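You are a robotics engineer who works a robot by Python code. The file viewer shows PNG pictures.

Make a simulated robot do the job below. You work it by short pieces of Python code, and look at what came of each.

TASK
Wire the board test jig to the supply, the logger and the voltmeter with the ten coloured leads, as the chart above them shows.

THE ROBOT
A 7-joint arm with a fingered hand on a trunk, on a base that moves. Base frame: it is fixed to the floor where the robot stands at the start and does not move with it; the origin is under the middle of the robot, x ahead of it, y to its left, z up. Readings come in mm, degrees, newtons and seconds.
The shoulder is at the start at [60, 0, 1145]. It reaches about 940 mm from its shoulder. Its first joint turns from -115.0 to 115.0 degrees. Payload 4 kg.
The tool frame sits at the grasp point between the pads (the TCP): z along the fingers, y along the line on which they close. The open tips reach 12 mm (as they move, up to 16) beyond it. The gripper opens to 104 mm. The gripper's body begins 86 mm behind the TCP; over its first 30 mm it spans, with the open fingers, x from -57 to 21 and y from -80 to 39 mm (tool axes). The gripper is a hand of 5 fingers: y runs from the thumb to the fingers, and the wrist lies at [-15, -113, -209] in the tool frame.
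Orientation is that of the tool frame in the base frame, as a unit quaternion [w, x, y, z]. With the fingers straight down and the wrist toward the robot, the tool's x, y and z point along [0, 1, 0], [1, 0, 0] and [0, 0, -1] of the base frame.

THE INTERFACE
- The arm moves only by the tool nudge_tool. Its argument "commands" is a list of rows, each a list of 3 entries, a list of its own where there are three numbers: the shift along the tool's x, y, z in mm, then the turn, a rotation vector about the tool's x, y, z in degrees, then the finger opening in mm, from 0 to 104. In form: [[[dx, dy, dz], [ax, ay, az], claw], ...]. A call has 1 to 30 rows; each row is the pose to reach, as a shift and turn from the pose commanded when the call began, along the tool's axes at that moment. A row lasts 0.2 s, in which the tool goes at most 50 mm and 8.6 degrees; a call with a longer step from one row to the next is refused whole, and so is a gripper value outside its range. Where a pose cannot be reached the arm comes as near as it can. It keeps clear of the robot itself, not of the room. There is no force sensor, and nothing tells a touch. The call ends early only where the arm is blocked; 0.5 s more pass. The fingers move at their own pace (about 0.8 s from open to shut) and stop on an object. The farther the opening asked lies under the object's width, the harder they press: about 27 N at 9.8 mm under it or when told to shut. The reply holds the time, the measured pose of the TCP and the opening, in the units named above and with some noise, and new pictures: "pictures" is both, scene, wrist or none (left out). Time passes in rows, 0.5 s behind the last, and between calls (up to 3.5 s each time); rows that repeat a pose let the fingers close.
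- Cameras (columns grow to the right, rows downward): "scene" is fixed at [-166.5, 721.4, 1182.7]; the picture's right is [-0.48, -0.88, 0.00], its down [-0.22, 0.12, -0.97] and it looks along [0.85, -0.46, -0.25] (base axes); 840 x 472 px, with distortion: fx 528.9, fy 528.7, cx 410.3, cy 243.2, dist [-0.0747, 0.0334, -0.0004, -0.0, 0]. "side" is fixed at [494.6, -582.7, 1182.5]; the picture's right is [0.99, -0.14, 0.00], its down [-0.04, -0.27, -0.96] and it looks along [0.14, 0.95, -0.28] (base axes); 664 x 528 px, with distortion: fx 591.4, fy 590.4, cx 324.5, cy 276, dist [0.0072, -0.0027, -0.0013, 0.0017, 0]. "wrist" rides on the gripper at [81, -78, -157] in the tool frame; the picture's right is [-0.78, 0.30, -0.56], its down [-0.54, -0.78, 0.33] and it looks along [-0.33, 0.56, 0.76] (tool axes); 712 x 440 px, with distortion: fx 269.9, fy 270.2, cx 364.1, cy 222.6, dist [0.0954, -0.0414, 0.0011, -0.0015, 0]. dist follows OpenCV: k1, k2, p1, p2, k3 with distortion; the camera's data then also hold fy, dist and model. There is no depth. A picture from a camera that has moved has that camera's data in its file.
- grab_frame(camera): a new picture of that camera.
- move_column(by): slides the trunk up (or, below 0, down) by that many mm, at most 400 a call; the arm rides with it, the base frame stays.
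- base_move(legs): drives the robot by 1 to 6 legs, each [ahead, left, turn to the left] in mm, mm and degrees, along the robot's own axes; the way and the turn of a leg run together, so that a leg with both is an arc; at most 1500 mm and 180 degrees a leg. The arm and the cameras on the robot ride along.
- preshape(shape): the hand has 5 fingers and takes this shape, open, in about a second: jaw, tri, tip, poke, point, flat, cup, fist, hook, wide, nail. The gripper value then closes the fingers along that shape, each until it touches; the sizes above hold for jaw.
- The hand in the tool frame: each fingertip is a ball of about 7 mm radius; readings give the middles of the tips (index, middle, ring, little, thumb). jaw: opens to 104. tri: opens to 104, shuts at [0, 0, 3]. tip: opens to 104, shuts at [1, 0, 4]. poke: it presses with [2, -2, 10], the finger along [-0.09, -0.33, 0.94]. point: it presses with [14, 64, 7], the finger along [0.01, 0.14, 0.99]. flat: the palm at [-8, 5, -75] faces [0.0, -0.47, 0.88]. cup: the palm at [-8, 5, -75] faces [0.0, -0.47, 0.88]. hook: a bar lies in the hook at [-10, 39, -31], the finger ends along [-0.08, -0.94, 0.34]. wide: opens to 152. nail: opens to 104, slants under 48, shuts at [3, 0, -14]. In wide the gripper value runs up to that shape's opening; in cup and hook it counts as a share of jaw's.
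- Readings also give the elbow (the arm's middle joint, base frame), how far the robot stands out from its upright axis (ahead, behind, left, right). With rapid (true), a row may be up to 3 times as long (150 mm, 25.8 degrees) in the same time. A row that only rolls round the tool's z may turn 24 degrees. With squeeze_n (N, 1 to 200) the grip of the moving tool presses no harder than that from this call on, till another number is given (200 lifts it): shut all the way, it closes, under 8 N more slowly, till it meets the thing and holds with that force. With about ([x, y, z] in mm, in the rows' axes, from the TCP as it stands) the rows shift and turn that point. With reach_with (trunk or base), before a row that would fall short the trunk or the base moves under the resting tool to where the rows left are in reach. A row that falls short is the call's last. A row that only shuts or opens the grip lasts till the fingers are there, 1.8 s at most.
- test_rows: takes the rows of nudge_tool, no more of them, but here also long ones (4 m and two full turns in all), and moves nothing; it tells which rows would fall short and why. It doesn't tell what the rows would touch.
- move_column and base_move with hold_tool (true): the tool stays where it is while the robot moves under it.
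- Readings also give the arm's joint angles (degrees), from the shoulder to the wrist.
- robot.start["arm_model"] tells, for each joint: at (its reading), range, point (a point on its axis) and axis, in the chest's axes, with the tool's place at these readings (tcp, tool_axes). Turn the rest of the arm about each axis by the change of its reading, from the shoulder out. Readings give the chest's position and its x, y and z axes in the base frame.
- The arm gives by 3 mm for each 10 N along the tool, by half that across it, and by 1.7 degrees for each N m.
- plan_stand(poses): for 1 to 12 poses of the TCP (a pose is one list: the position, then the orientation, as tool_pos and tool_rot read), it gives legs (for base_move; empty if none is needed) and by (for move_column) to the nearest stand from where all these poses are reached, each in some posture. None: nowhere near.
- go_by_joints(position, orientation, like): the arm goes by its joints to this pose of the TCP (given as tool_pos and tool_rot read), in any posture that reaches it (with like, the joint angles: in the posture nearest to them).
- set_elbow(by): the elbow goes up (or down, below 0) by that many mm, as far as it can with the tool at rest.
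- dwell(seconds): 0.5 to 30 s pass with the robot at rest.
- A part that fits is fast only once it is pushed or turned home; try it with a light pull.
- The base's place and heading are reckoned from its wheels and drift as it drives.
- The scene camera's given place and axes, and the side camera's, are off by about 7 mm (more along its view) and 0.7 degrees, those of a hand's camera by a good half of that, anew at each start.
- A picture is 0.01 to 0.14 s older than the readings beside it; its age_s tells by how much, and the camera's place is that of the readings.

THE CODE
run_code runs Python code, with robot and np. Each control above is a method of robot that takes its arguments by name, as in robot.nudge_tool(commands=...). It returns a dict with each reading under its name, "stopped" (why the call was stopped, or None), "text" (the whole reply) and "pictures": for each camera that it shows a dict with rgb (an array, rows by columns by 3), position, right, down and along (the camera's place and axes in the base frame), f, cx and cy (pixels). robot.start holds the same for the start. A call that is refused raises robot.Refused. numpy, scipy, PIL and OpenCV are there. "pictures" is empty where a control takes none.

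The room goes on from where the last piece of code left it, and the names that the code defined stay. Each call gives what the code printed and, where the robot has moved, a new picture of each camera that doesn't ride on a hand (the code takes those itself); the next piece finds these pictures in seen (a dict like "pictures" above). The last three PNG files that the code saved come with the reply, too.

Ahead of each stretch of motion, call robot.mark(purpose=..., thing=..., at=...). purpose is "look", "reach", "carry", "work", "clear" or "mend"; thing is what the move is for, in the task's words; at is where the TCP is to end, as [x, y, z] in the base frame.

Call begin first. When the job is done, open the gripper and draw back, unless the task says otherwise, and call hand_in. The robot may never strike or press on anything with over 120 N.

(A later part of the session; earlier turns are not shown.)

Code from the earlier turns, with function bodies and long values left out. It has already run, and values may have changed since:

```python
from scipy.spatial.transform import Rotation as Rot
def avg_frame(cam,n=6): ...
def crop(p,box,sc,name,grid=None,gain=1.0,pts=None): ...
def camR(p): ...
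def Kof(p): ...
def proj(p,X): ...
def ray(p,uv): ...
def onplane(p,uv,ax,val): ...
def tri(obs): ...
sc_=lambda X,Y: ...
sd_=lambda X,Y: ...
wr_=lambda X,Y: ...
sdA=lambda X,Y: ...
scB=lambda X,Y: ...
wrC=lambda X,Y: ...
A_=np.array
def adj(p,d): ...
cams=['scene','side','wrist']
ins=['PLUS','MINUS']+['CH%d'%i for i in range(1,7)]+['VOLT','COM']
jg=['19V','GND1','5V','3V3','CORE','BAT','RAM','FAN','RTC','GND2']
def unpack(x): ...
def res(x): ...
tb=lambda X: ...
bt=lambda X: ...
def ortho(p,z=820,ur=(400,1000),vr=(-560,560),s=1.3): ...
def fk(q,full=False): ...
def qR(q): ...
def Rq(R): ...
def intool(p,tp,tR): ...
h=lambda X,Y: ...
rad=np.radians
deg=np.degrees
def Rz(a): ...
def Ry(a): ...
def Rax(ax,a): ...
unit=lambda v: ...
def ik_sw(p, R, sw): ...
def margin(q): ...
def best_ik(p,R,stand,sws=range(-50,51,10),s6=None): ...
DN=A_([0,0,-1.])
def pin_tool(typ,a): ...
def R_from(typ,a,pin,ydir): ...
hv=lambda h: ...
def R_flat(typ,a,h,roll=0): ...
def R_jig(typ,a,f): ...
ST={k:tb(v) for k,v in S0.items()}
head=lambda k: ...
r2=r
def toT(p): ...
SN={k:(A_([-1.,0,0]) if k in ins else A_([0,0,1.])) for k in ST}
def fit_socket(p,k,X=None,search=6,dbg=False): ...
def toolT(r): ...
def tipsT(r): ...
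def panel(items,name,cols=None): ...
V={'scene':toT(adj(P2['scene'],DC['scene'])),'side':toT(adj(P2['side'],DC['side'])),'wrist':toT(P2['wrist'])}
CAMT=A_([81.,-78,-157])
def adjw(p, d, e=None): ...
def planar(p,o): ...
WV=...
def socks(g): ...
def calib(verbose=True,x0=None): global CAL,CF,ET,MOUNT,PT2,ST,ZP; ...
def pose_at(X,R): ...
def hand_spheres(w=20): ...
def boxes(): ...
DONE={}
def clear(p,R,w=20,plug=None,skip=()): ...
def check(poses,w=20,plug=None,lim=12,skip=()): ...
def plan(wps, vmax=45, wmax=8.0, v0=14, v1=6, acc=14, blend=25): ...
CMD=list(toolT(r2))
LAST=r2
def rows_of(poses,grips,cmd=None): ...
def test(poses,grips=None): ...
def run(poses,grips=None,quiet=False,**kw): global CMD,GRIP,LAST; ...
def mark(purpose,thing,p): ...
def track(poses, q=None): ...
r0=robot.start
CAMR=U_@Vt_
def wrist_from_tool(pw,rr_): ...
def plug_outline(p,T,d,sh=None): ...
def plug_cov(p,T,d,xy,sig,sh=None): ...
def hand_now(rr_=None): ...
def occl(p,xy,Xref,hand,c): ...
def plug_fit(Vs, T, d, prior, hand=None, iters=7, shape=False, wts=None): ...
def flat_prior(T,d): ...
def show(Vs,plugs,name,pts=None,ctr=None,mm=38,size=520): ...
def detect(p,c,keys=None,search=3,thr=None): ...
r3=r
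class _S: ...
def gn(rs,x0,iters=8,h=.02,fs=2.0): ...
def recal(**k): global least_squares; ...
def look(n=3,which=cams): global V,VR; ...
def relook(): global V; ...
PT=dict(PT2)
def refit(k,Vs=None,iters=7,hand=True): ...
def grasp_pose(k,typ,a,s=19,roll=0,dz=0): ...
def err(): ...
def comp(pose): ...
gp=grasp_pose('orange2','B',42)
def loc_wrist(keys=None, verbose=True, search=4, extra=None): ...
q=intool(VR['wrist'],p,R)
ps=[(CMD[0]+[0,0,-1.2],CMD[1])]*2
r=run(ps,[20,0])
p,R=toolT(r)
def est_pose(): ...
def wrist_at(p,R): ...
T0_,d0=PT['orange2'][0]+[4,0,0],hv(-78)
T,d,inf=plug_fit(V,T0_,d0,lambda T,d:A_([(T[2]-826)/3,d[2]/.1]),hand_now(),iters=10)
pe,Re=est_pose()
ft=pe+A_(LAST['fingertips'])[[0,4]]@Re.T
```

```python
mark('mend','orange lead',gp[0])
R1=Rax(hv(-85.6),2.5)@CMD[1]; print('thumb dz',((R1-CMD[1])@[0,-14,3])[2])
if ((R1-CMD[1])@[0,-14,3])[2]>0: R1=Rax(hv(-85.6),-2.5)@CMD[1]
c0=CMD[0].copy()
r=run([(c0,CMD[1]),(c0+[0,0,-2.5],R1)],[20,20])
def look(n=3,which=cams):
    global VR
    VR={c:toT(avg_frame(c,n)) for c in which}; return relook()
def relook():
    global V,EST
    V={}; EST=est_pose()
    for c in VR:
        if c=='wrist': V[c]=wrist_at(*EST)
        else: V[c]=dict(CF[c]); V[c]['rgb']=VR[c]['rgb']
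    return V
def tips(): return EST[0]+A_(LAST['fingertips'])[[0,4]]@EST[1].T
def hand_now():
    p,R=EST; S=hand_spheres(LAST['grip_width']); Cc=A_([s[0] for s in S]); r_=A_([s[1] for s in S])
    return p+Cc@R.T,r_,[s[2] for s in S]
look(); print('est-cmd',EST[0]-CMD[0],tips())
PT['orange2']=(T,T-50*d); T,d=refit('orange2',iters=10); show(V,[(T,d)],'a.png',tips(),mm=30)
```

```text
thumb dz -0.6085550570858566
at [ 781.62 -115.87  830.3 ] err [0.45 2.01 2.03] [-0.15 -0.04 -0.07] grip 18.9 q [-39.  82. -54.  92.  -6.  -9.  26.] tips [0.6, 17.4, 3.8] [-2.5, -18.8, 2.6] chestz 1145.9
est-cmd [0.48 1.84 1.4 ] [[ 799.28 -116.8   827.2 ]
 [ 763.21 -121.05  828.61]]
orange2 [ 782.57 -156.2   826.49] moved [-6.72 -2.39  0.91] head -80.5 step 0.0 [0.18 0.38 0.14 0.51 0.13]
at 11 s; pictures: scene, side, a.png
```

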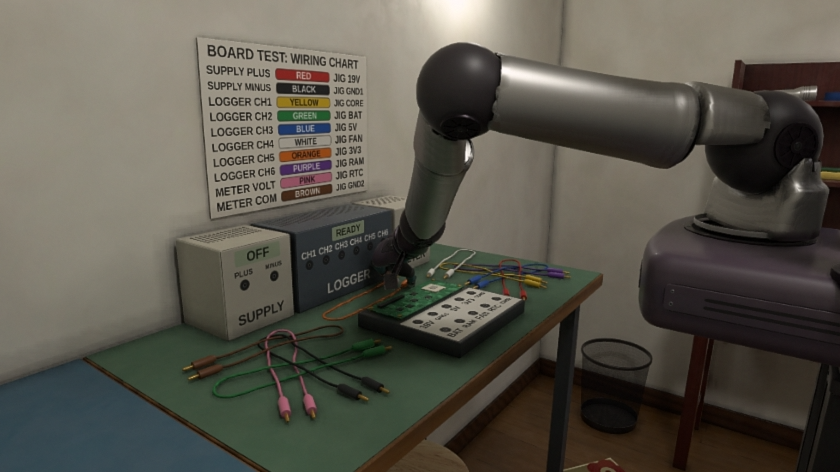

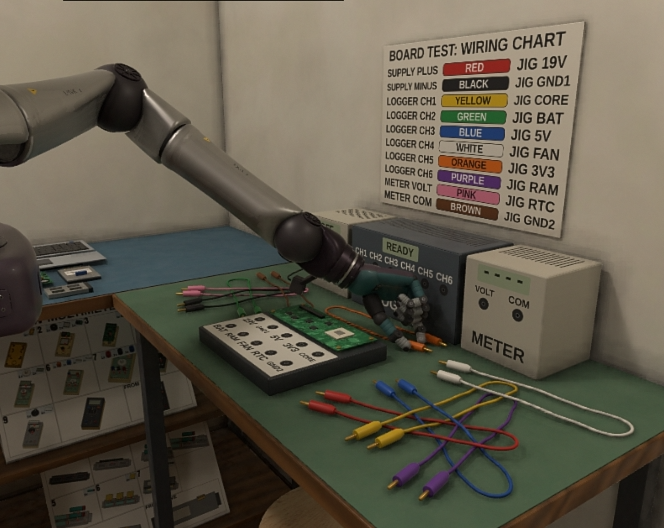

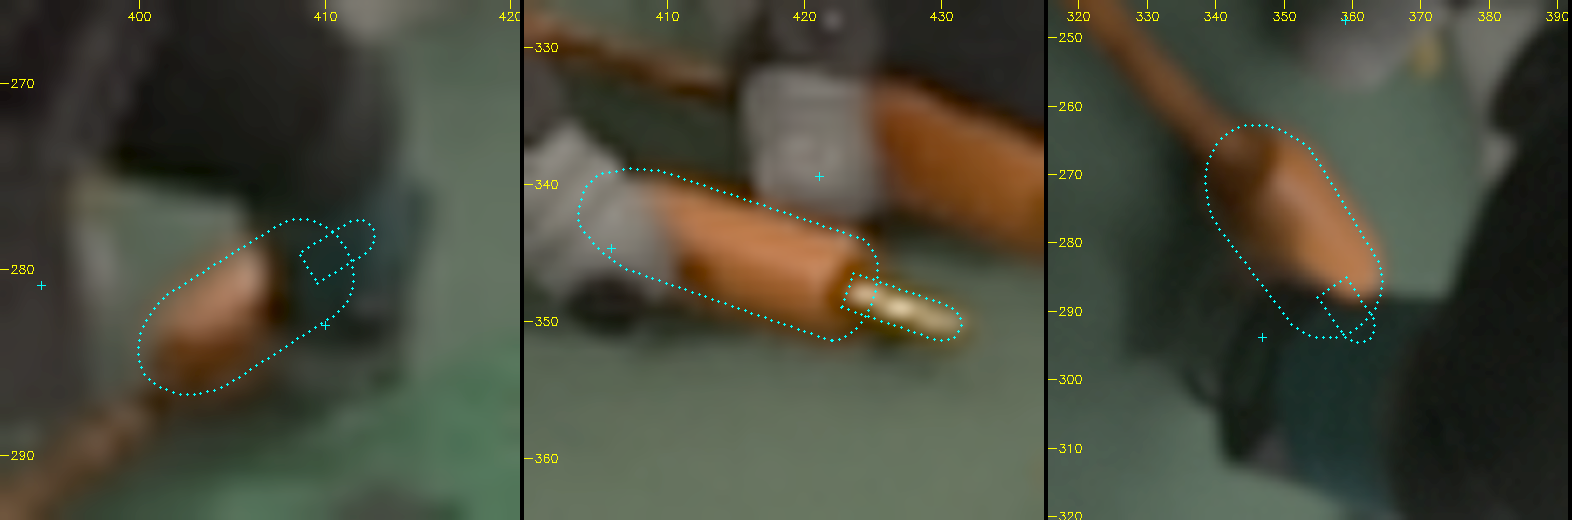

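```python
g=(CMD[0]+[-3,0,0.3],CMD[1])
r=run([g,g],[20,0],squeeze_n=6)
look(); print('est-cmd',EST[0]-CMD[0],tips())
def rel_tips(T,d):
    for f_ in tips(): v=f_-T; print('  tip s %.1f'%(-v@d-15), (v-(v@d)*d), np.linalg.norm(v-(v@d)*d).round(1))
T,d=refit('orange2',iters=10); rel_tips(T,d); show(V,[(T,d)],'a.png',tips(),mm=30)
```

```text
at [ 780.59 -116.37  831.8 ] err [2.42 1.51 3.23] [-0.2  -0.28  0.19] grip 6.4 q [-40.  82. -55.  92.  -5. -10.  26.] tips [0.8, 11.6, 4.6] [-1.3, -10.6, 2.7] chestz 1145.0
est-cmd [2.83 1.23 2.03] [[ 792.93 -118.2   827.2 ]
 [ 770.72 -120.24  828.97]]
orange2 [ 783.94 -154.49  826.43] moved [ 1.36  1.71 -0.06] head -84.2 step 0.0 [0.47 0.44 0.26 0.56 0.16]
  tip s 20.2 [12.54  1.26  0.6 ] 12.6
  tip s 20.4 [-9.66 -0.99  2.37] 10.0
at 12 s; pictures: scene, side, a.png
```

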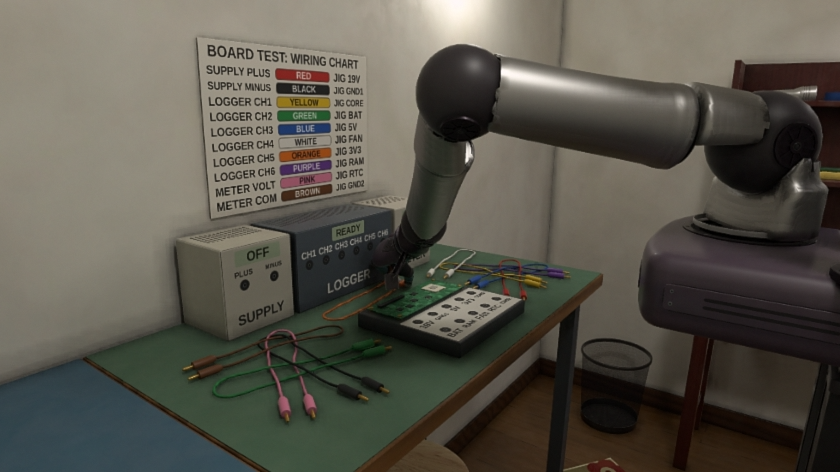

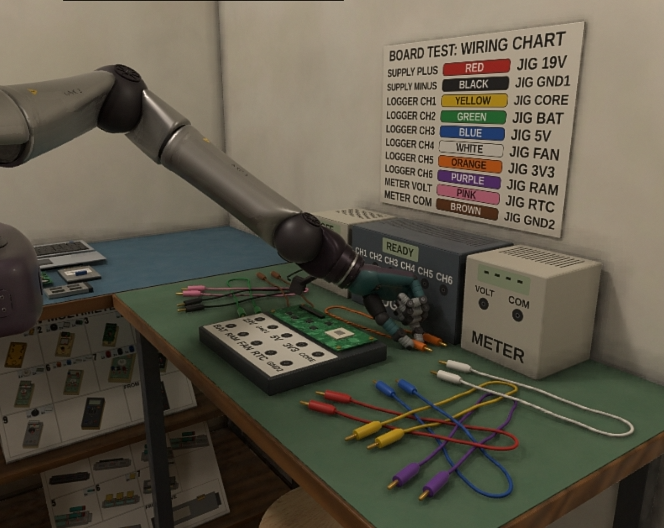

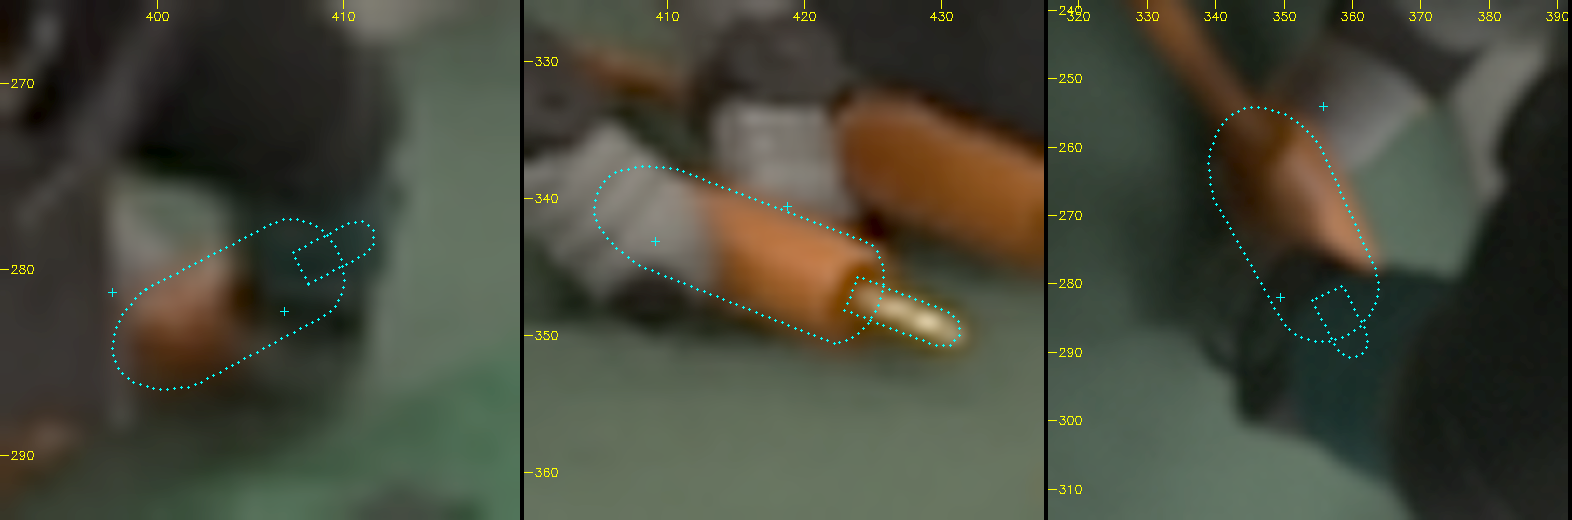

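```python
mark('carry','orange lead',ST['3V3']+[0,0,45])
c0=CMD[0].copy(); r=run([(c0+[2,0,z],CMD[1]) for z in (4,11,19,28,40,52,60)],0)
look(); print('est-cmd',EST[0]-CMD[0],tips())
def held_fit(d_guess,s=20,iters=10,Vs=None,sd=(.7,1.5,.15),wts=None):
    ft=tips(); y=unit(ft[0]-ft[1]); m=ft.mean(0)+y*.4; d0=unit(d_guess)
    def pr(T,d):
        v=m-T; e=v-(v@d)*d; return np.r_[e@y/sd[0],(e-(e@y)*y)/sd[1],(d-d0)/sd[2],(-v@d-15-s)/4]
    T,d,inf=plug_fit(Vs or V,m+d0*(15+s),d0,pr,hand_now(),iters=iters,wts=wts)
    global HELD
    p,R=EST; HELD=((T-p)@R,d@R)
    print('tip',T,'dir',d,'in hand',HELD[0],HELD[1],'pitch %.1f yaw %.1f'%(deg(np.arcsin(HELD[1][2])),deg(np.arcsin(HELD[1][1]))),'step %.2f'%inf['step'],inf['sd']); rel_tips(T,d); return T,d
T,d=held_fit(d); show(V,[(T,d)],'a.png',tips(),mm=36)
```

```text
at [ 780.39 -118.61  886.7 ] err [ 0.22 -0.73 -1.87] [-0.06  0.02 -0.09] grip 5.9 q [-39.  72. -54.  95. -10.  -8.  22.] tips [0.9, 9.7, 4.3] [-1.9, -13.1, 3.1] chestz 1145.0
est-cmd [ 0.53 -0.78 -1.62] [[ 790.7  -120.11  883.58]
 [ 767.96 -123.12  885.36]]
tip [ 781.53 -158.35  883.14] dir [ 0.05 -1.    0.01] in hand [-26.95  -2.36  29.31] [-0.75 -0.02  0.66] pitch 41.2 yaw -1.2 step 0.00 [0.3  0.37 0.15 0.5  0.15]
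  tip s 22.7 [11.23  0.63  0.94] 11.3
  tip s 20.9 [-11.6   -0.6    2.69] 11.9
at 14 s; pictures: scene, side, a.png
```

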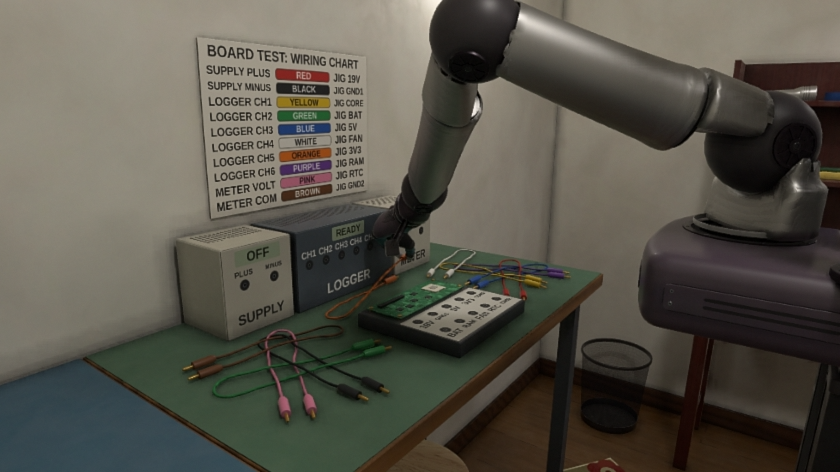

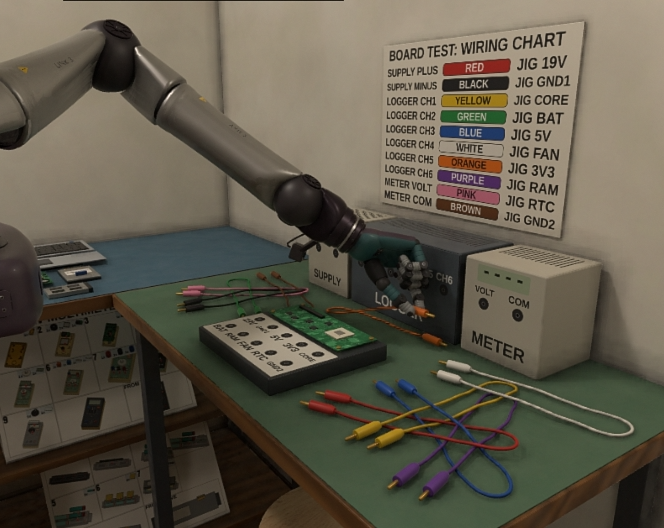

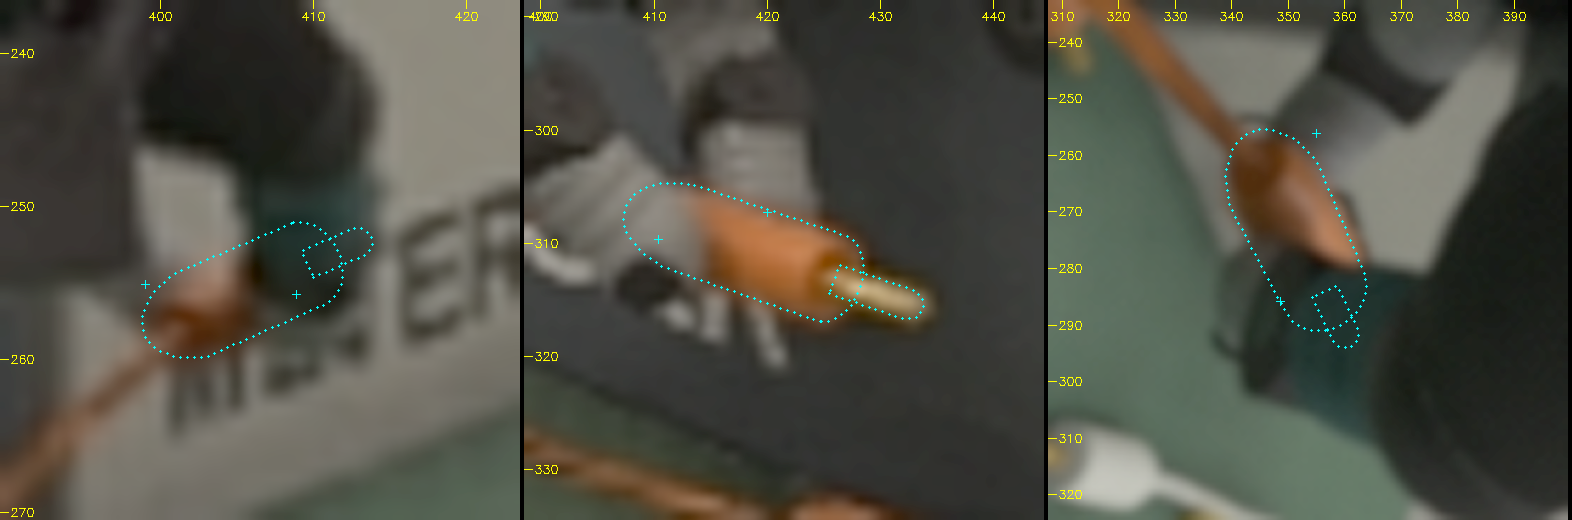

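```python
def R_pin(pin,ydir,held=None):
    dt=(held or HELD)[1]; yt=unit(A_([0,1.,0])-dt[1]*dt); y=unit(ydir-(ydir@pin)*pin)
    return np.c_[pin,y,np.cross(pin,y)]@np.c_[dt,yt,np.cross(dt,yt)].T
def sock_pose(k,gap,R,held=None): return (ST[k]+SN[k]*gap-R@(held or HELD)[0],R)
def jigR(f): return R_pin(DN,hv(f+90 if HELD[1][0]>0 else f-90))
Rj=jigR(5); hov=sock_pose('3V3',8,Rj)
Rm=(Rot.from_rotvec(Rot.from_matrix(Rj@CMD[1].T).as_rotvec()*.3)*Rot.from_matrix(CMD[1])).as_matrix()
det=(A_([590,165,1050.]),Rj); rear=det[0]+Rj@(HELD[0]-50*HELD[1]); print(np.linalg.norm(rear-PT['orange1'][1]))
ps=plan([CMD,(CMD[0]+[-55,40,75],Rm),det]); print(len(ps),check(ps,6,HELD,25)); print(test(ps)); print(track(ps)[::3].round())
ps2=plan([det,(hov[0]+[0,0,50],Rj),hov]); print(len(ps2),check(ps2,6,HELD,25),track(ps+ps2)[-1])
```

```text
416.6747447262432
18 {('instr', 'mid'): (19.6, 0), ('instr', 'index'): (21.0, 0)}
every row is in reach
fingertips at the last pose, as now bent (base frame): [[466.0, 400.0, 1048.0], [417.0, 386.0, 1079.0], [401.0, 378.0, 1072.0], [391.0, 374.0, 1066.0], [453.0, 418.0, 1047.0]]
[[ -40.   71.  -54.   97.   -9.   -8.   22.]
 [ -47.   64.  -59.  106.  -15.   -8.   47.]
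 [ -59.   59.  -65.  115.  -11.   -6.   67.]
 [ -79.   64.  -75.  121.   63.    6.   25.]
 [ -95.   62.  -77.  123.    9.   16.  107.]
 [-107.   62.  -78.  121.    2.   30.  141.]]
10 {('jig', 'pin'): (8.0, 9), ('jig', 'plug'): (22.7, 9)} [-65.88  76.87 -52.24 133.42  21.5  -24.63 131.26]
at 14 s; pictures: scene, side
```

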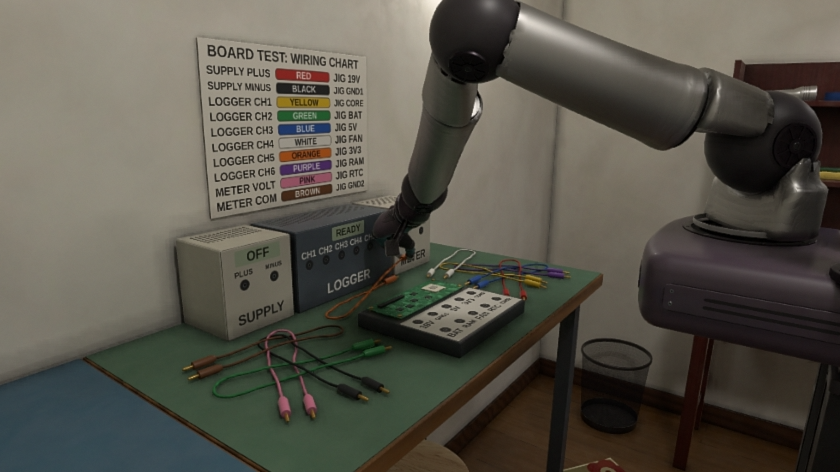

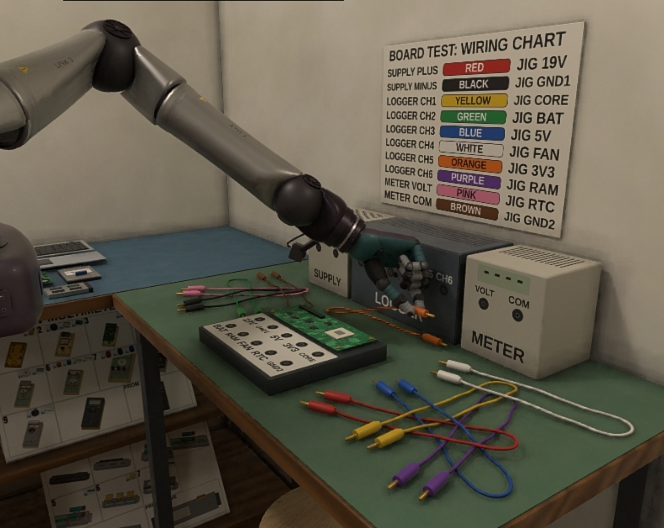

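```python
mark('carry','orange lead',det[0])
r=run(ps,0,squeeze_n=9)
look(); print('est-cmd',EST[0]-CMD[0])
T,d=held_fit(EST[1]@HELD[1],s=22); show(V,[(T,d)],'a.png',tips(),mm=36)
panel([(V['side'],(380,310),(110,60),7)],'b.png')
```

```text
at [ 590.23  164.38 1048.7 ] err [ 0.23 -0.62 -1.3 ] [ 0.09 -0.07 -0.26] grip 4.0 q [-80.  30. -35. 120. 122. -52.  15.] tips [1.0, 10.2, 4.8] [-1.9, -11.9, 3.1] chestz 1145.3
est-cmd [ 0.01 -0.37 -1.64]
tip [ 591.31  161.27 1009.97] dir [-0.06 -0.13 -0.99] in hand [-28.25   2.71  26.1 ] [-0.79  0.1   0.6 ] pitch 37.0 yaw 5.7 step 0.00 [0.12 0.14 0.17 0.25 0.21]
  tip s 20.2 [  1.71 -10.89   1.27] 11.1
  tip s 21.2 [-3.4  10.71 -1.15] 11.3
at 21 s; pictures: scene, side, a.png, b.png
```

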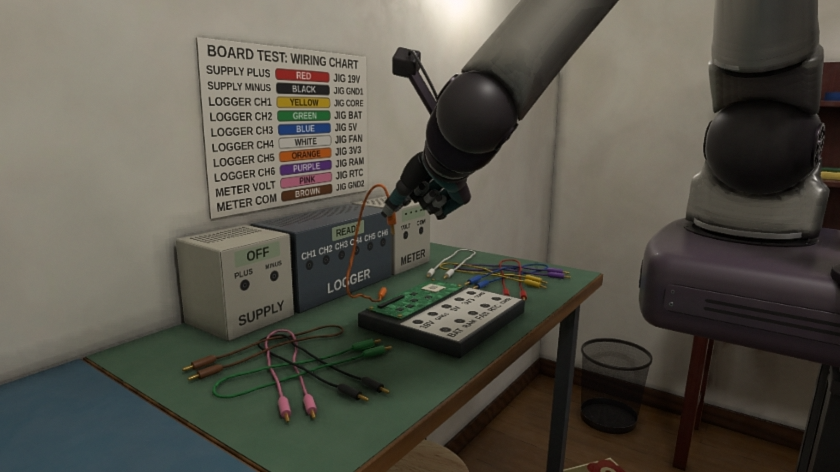

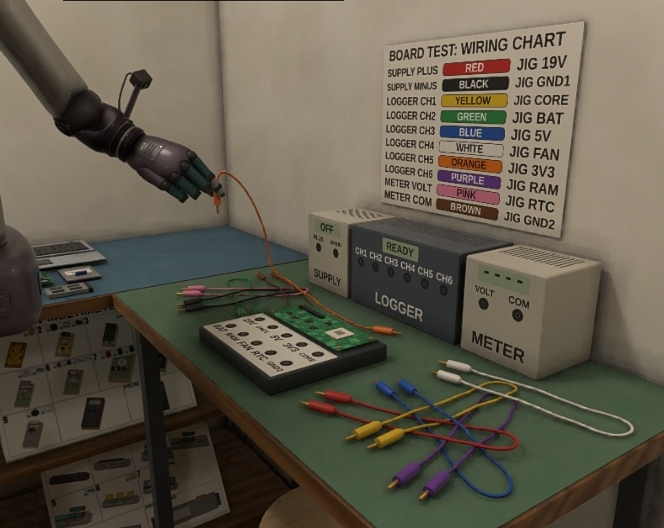

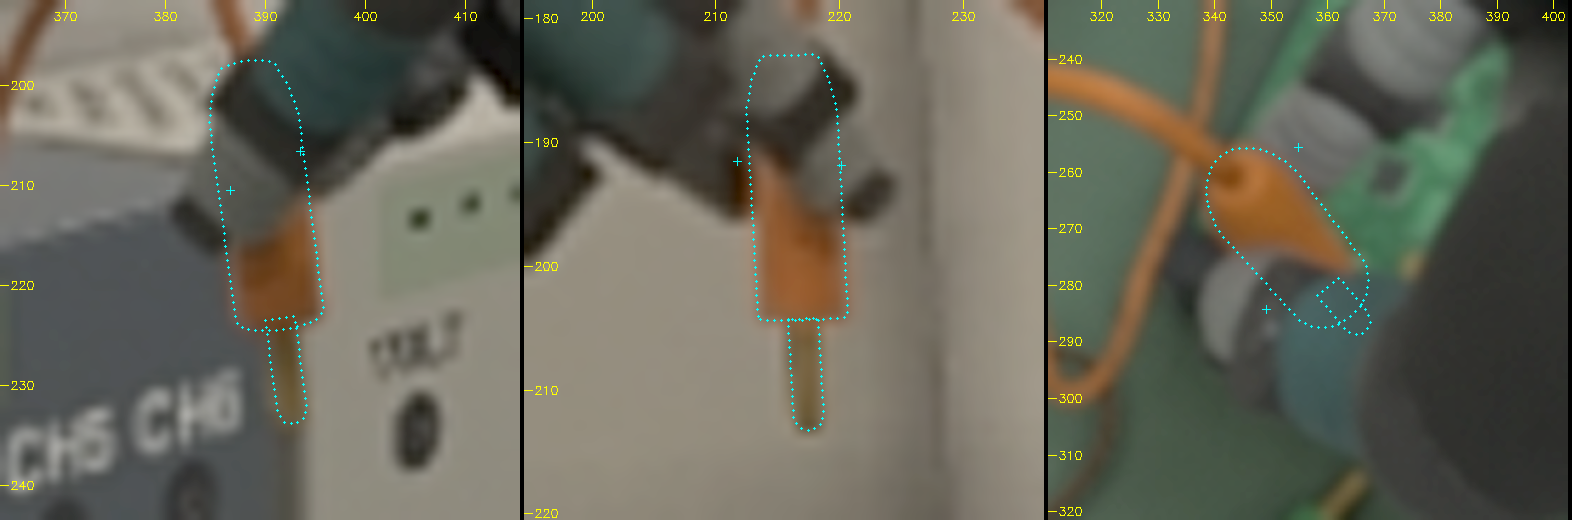

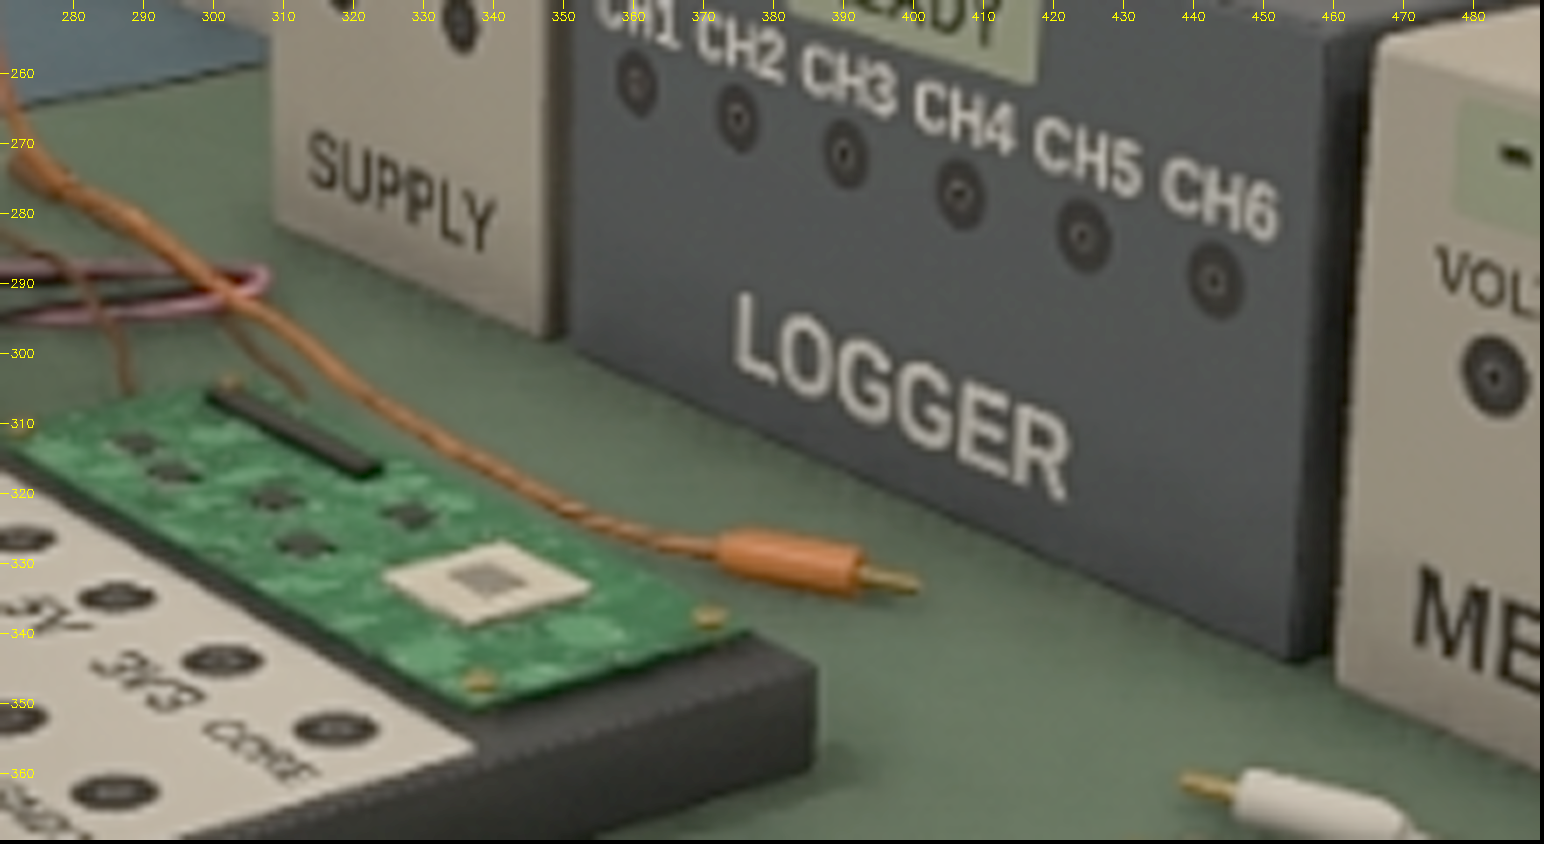

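```python
def setplug(k,c,tip,rear):
    T,R_=onplane(V[c],[tip,rear],2,ZP); d=unit(T-R_); m=(T+R_)/2; PT[k]=(m+25*d,m-25*d); print(k,PT[k][0],'len',np.linalg.norm(T-R_).round(1),'head',head(k).round(1))
setplug('orange1','side',(401,333.2),(372,327.5)); refit('orange1',{c:V[c] for c in('scene','side')})
OFF=A_([0.4,-0.6,-1.6])
def cmdp(pose,off=None): return (pose[0]-(OFF if off is None else off),pose[1])
Rj=jigR(5); hov=cmdp(sock_pose('3V3',10,Rj))
ps=plan([CMD,(hov[0]+[0,0,50],Rj),hov],v1=4,acc=10); print(len(ps),check(ps,6,HELD,25)); print(test(ps)[:60])
mark('carry','orange lead',sock_pose('3V3',-15,Rj)[0]); r=run(ps,0)
look(); print('est-cmd',EST[0]-CMD[0])
T,d=held_fit(EST[1]@HELD[1],s=21); print('tip-socket',T-ST['3V3']); show(V,[(T,d)],'a.png',np.vstack([tips(),ST['3V3']]),mm=36,ctr=T-d*12)
crop(V['wrist'],(100,100,500,440),2.5,'b.png',20,1.4,proj(V['wrist'],[ST[k] for k in jg]))
o=loc_wrist(jg)
```

```text
orange1 [791.95 -76.73 826.39] len 51.9 head -64.6
orange1 [793.36 -75.98 826.37] moved [ 1.41  0.75 -0.02] head -62.2 step 0.0 [0.16 0.21 0.1  0.35 0.13]
11 {('jig', 'pin'): (11.6, 10)}
every row is in reach
fingertips at the last pose, as now be
at [609.22 -60.34 896.2 ] err [1.14 0.29 0.44] [-0.14 -0.05 -0.25] grip 4.0 q [-39.  57. -30. 135.  36. -44. 100.] tips [1.0, 10.2, 4.8] [-1.7, -12.2, 3.5] chestz 1144.6
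est-cmd [ 0.68 -0.71  0.53]
tip [612.27 -58.5  857.94] dir [-0.04  0.03 -1.  ] in hand [-28.36   1.25  26.19] [-0.82  0.06  0.57] pitch 34.8 yaw 3.5 step 0.01 [0.17 0.17 0.23 0.27 0.23]
  tip s 20.7 [  0.23 -11.18  -0.39] 11.2
  tip s 20.6 [-4.3  10.94  0.55] 11.8
tip-socket [ 0.18  1.28 12.14]
at 23 s; pictures: scene, side, a.png, b.png
```

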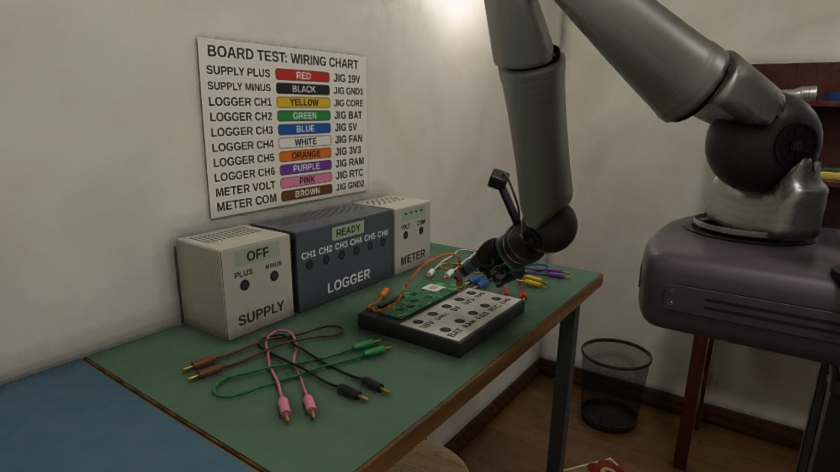

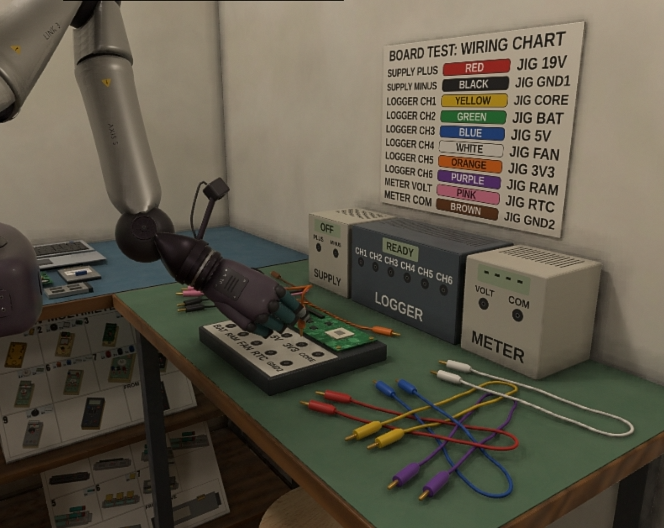

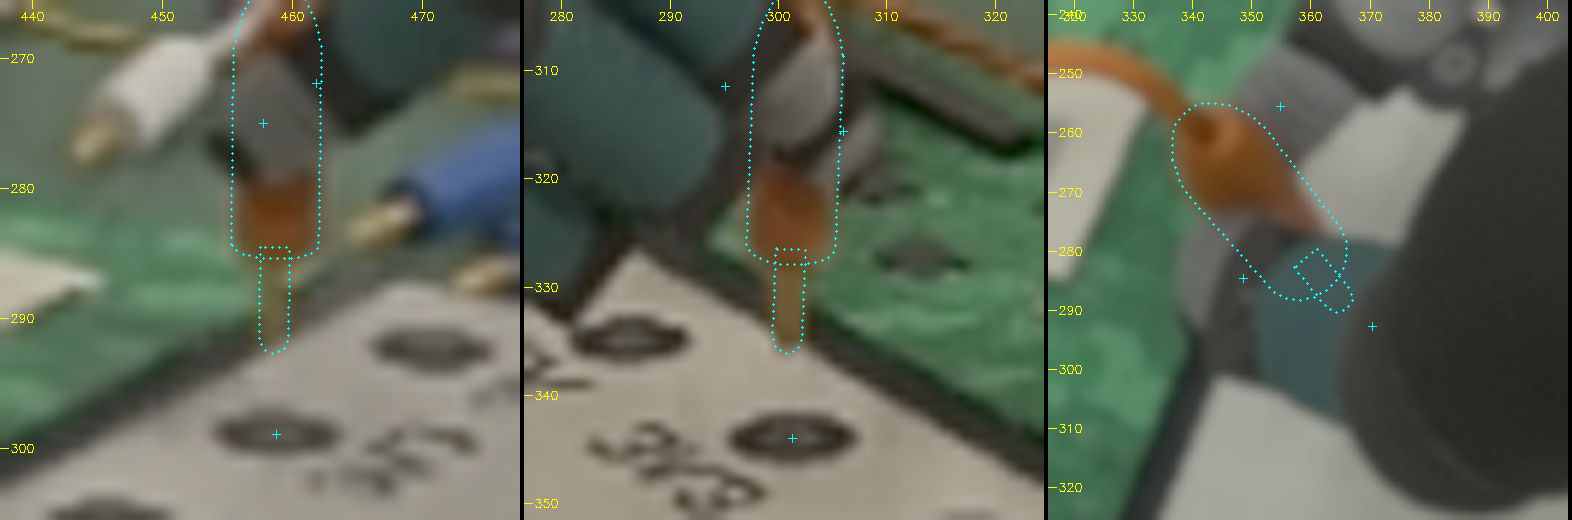

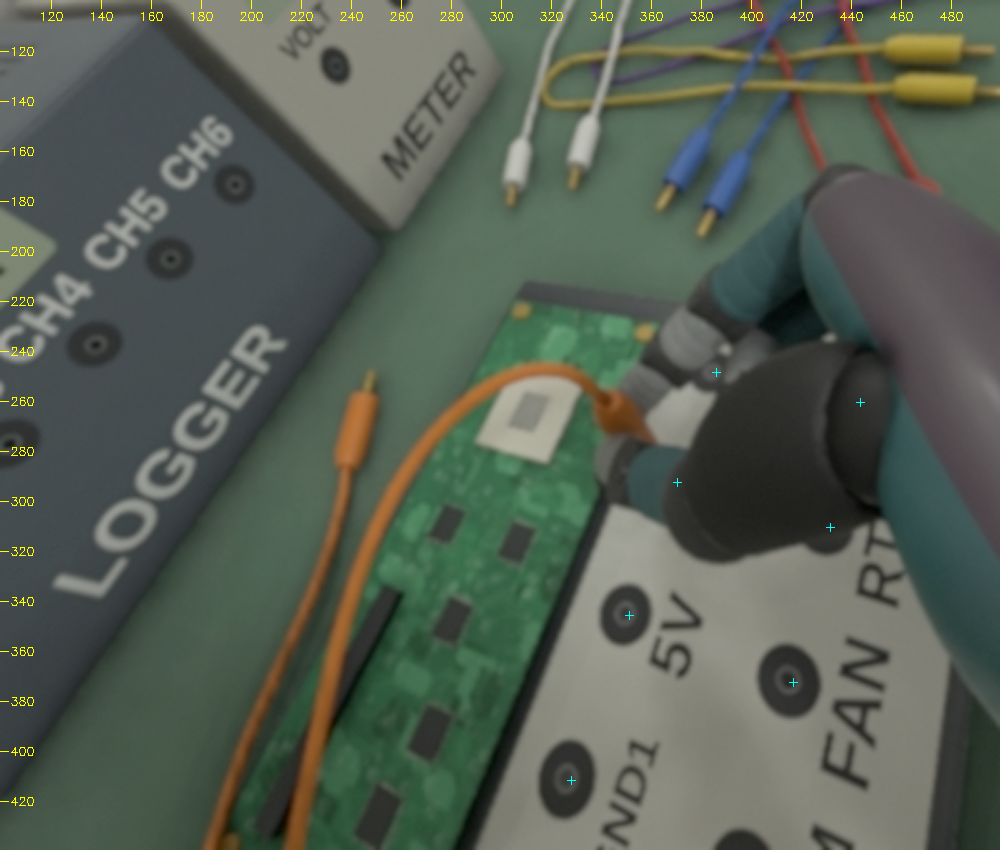

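```python
import inspect
def hand_mask_hit(p,uv,X):
    Cc,r_,nm=hand_now(); k=A_([n not in('cam',) for n in nm]); rel=Cc[k]-p['position']; dist=np.linalg.norm(rel,axis=1); dr=ray(p,uv)[0]
    t=rel@dr; dd=np.sqrt(np.maximum(0,dist**2-t*t)); D=np.linalg.norm(X-p['position'])
    return bool(((dd<r_[k]*.9+8*t/D)&(t>0)&(t<D)).any())
def wrist_socks(keys=None,search=4):
    p=V['wrist']; ks=[k for k in (keys or ST) if k not in DONE]
    ks=[k for k in ks if ((ST[k]-p['position'])@p['along']>30) and np.all(abs(proj(p,ST[k])[0]-[356,220])<[356,220]) and not hand_mask_hit(p,proj(p,ST[k]),ST[k])]
    ob=detect(p,'wrist',ks,search=search,thr=.3) if ks else {}
    return {k:v for k,v in ob.items() if np.linalg.norm(v-proj(p,ST[k])[0])<search+1}
def add_view(ob):
    q=dict(VR['wrist']); p,R=EST; q['position']=p+R@CAMT; q['right'],q['down'],q['along']=CAMR@R.T
    WV.append(dict(p=q,obs=ob,old=False))
def loc_wrist(keys=None,apply=True,verbose=True):
    global EST
    p=V['wrist']; ob=wrist_socks(keys); ks=list(ob)
    if not ks: print('loc: none'); return {}
    c,R=EST; mv=lambda x:(c+x[:3],Rot.from_rotvec(rad(x[3:])).as_matrix()@R)
    so=gn(lambda x:np.r_[(proj(wrist_at(*mv(x)),[ST[k] for k in ks])-[ob[k] for k in ks]).ravel()/.25,x[:3]/.7,x[3:]/.12],np.zeros(6),5)
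    if verbose: print('loc',ks,'->',so.x,'max res px',(np.abs(so.fun[:-6]).max()*.25).round(1))
    if apply: EST=mv(so.x); V['wrist']=wrist_at(*EST)
    return ob
ob=wrist_socks(); print({k:(v-proj(V['wrist'],ST[k])[0]).round(1) for k,v in ob.items()})
add_view(ob); recal(); relook(); loc_wrist()
T,d=held_fit(EST[1]@HELD[1],s=21); print('tip-socket',T-ST['3V3'],'est-cmd',EST[0]-CMD[0])
T2,d2=held_fit(d,s=21,Vs={c:V[c] for c in('scene','side')}); print('fixed only',T2-ST['3V3'])
```

```text
{'GND1': array([-1.9, -0.7]), '5V': array([-1.8, -0.7]), 'FAN': array([-2.1, -1.2]), 'CH1': array([-2.6,  0.2]), 'CH2': array([-2.4,  0. ]), 'CH3': array([-2. , -0.2]), 'CH4': array([-2.1, -0. ]), 'CH5': array([-1.8, -0.1]), 'CH6': array([-1.6, -0.2]), 'VOLT': array([-1.6, -0. ]), 'COM': array([-1.5,  0.1])}
scene [-0.9  -6.06 -6.99 -0.59  0.12  0.29] side [-5.79 -1.85  5.86 -0.25  0.54 -0.53] 
mount [ 4.5   2.66 -1.45  0.26 -0.22  0.51] [0.38 0.37 0.45 0.08 0.09 0.11] off [-0.97 -0.05 -0.3 ] 
jig [612.4  -17.09 845.98  -0.19  42.97  52.03] [0.29 0.29 0.31] ins [ 836.36  904.5    -0.17  226.69  166.94   87.03   45.04    3.05  -39.    -80.96 -122.83 -202.8  -262.61] [0.41 0.3 ] zp,L [826.61  50.9 ] 0.3445196253511565
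views [[ 0.11 -0.02 -0.18  0.03  0.01 -0.  ]
 [-0.21  0.15 -0.12 -0.01  0.1   0.01]
 [ 0.22  0.05 -0.04  0.01  0.03  0.05]
 [-0.49  0.11 -0.   -0.02  0.08 -0.1 ]]
{'pri': 0.69, 'view': 0.45, 'scene': 0.56, 'side': 0.45, 'w0': 0.3, 'w1': 0.49, 'w2': 0.89, 'w3': 0.38, 'tip': 0.94, 'plug': 1.09, 'ex': 0.44}
tip [ 0.13  0.37  0.32  0.14 -0.02  1.8  -0.22  1.39 -0.43 -2.03 -0.21 -1.53 -0.11 -1.59  0.02 -0.44  0.34 -0.68 -0.   -0.06 -1.07  0.4  -0.74  0.34
  0.35 -0.34 -1.46  0.27  1.02  1.57 -0.33  2.12]
loc ['GND1', '5V', 'FAN', 'CH1', 'CH2', 'CH3', 'CH4', 'CH5', 'CH6', 'VOLT', 'COM'] -> [-0.79 -0.09 -0.26 -0.02  0.04 -0.09] max res px 0.1
tip [613.06 -58.34 857.85] dir [ 0.    0.05 -1.  ] in hand [-27.25   1.1   27.37] [-0.79  0.05  0.61] pitch 37.6 yaw 3.0 step 0.01 [0.16 0.17 0.24 0.29 0.22]
  tip s 20.6 [  0.29 -10.99  -0.51] 11.0
  tip s 20.5 [-4.22 11.13  0.5 ] 11.9
tip-socket [ 0.79  1.72 11.87] est-cmd [-0.12 -0.81  0.27]
tip [613.05 -58.48 858.28] dir [ 0.01  0.03 -1.  ] in hand [-26.91   1.19  27.09] [-0.78  0.07  0.62] pitch 38.0 yaw 4.3 step 0.00 [0.36 0.44 0.31 0.62 0.47]
  tip s 20.0 [  0.61 -11.62  -0.29] 11.6
  tip s 20.3 [-3.89 10.52  0.22] 11.2
fixed only [ 0.79  1.58 12.29]
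at 23 s; pictures: none, as the robot has not moved
```

```python
def rot_to(a,b):
    v=np.cross(a,b); s=np.linalg.norm(v); return Rot.from_rotvec(v/(s+1e-12)*np.arctan2(s,a@b)).as_matrix()
def aligned(k,T,d,gap,frac=1.0):
    # commanded pose that puts the measured pin on the socket's axis at this gap
    dR=rot_to(d,unit(d*(1-frac)-SN[k]*frac)); return (ST[k]+SN[k]*gap+dR@(CMD[0]-T),dR@CMD[1])
Tm=(T+T2)/2; dm=unit(d+d2)
AL=aligned('3V3',Tm,dm,0)
at=lambda k,g:(AL[0]+SN[k]*g,AL[1])
mark('work','orange lead',at('3V3',-15)[0])
r=run([at('3V3',g) for g in (7,3,0,-3,-6)],0)
look(); loc_wrist(); print('est-cmd',EST[0]-CMD[0])
show(V,[(ST['3V3']-SN['3V3']*6,DN)],'a.png',np.vstack([tips(),ST['3V3']]),mm=30,ctr=ST['3V3']+[0,0,12])
```

```text
at [608.5  -60.22 878.2 ] err [0.88 0.71 0.42] [-0.03 -0.16 -0.09] grip 5.3 q [-40.  61. -29. 133.  40. -45.  99.] tips [2.6, 9.3, 4.7] [-1.7, -12.2, 3.5] chestz 1144.6
loc ['GND1', '5V', 'FAN', 'CH2', 'CH3', 'CH4', 'CH5', 'CH6', 'VOLT', 'COM'] -> [-0.35 -0.27 -0.15  0.    0.05 -0.07] max res px 0.1
est-cmd [0.61 0.38 0.42]
at 26 s; pictures: scene, side, a.png
```

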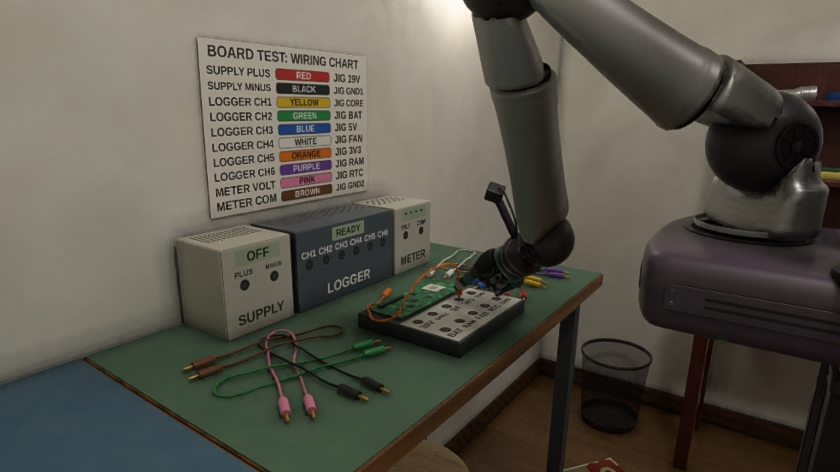

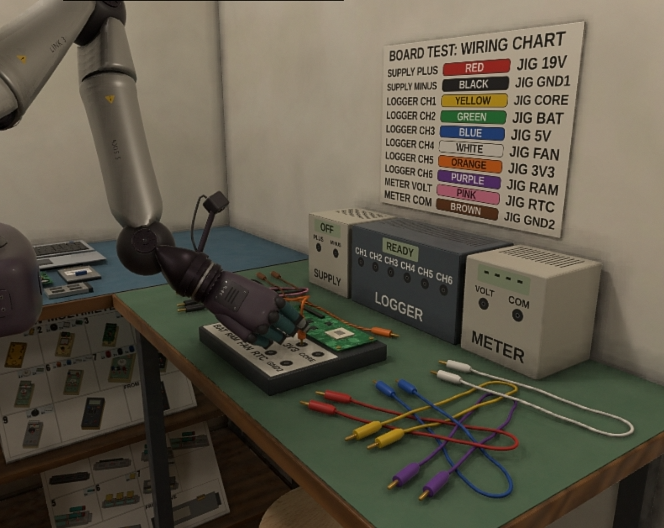

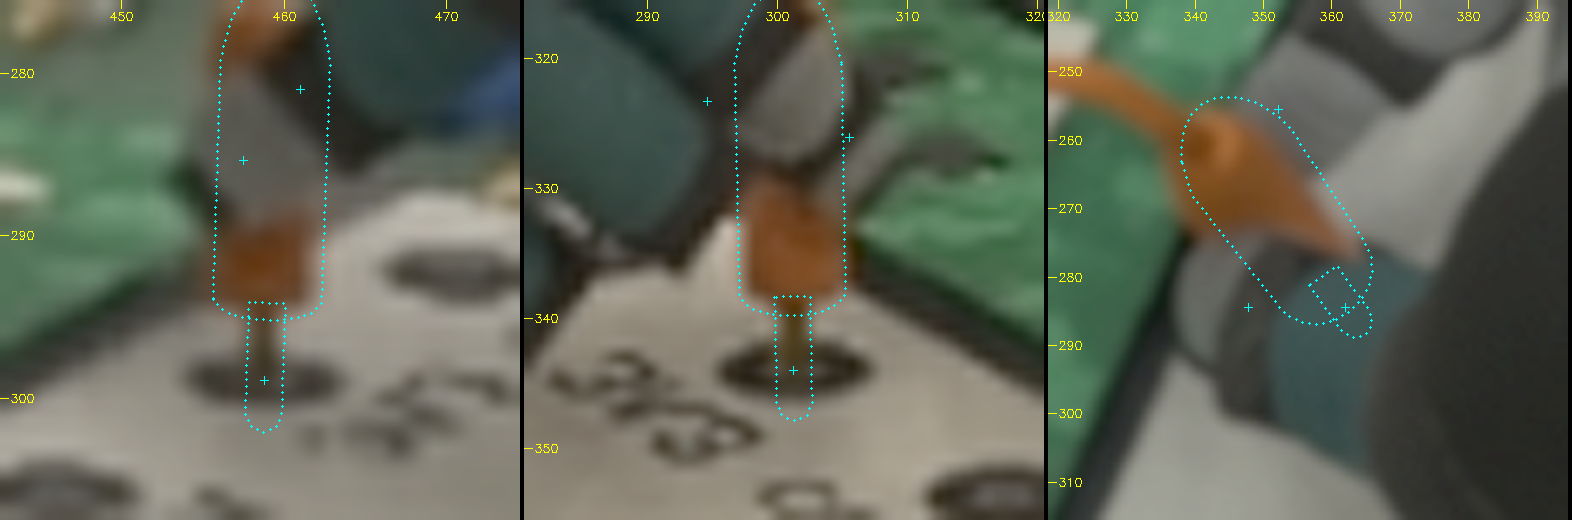

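```python
def seat_fit(k,g0=0,Vs=None,iters=8):
    # gap between the plug's shoulder and the panel, plug on the socket's axis
    n=SN[k]; Vs=Vs or {c:V[c] for c in('scene','side')}
    def pr(T,d):
        v=T+15*n-ST[k]; return np.r_[(v-(v@n)*n)/.7,(d+n)/.06]
    T,d,inf=plug_fit(Vs,ST[k]+n*(g0-15),-n,pr,hand_now(),iters=iters); print('gap %.1f'%((T-15*d-ST[k])@n),'dir',d,'step %.2f'%inf['step']); return T,d
r=run([at('3V3',g) for g in (-10,-14,-17,-18.5)],0)
look(); loc_wrist(); print('est-cmd',EST[0]-CMD[0], 'tips over panel',tips()[:,2]-ST['3V3'][2])
T,d=seat_fit('3V3')
show(V,[(ST['3V3']-SN['3V3']*15,DN)],'a.png',np.vstack([tips(),ST['3V3']]),mm=30,ctr=ST['3V3']+[0,0,12])
```

```text
at [606.79 -63.5  869.3 ] err [-0.83 -2.57  4.02] [-0.11 -0.29 -0.23] grip 4.9 q [-40.  64. -28. 132.  40. -46. 101.] tips [0.7, 7.4, 4.1] [1.6, -11.3, 3.0] chestz 1145.7
loc ['GND1', '5V', 'FAN', 'CH3', 'CH4', 'CH5', 'CH6', 'VOLT', 'COM'] -> [-0.4   0.54  0.62  0.05 -0.07 -0.08] max res px 0.1
est-cmd [-1.35 -1.19  4.14] tips over panel [21.01 23.6 ]
gap -1.5 dir [-0.04  0.01 -1.  ] step 0.02
at 27 s; pictures: scene, side, a.png
```

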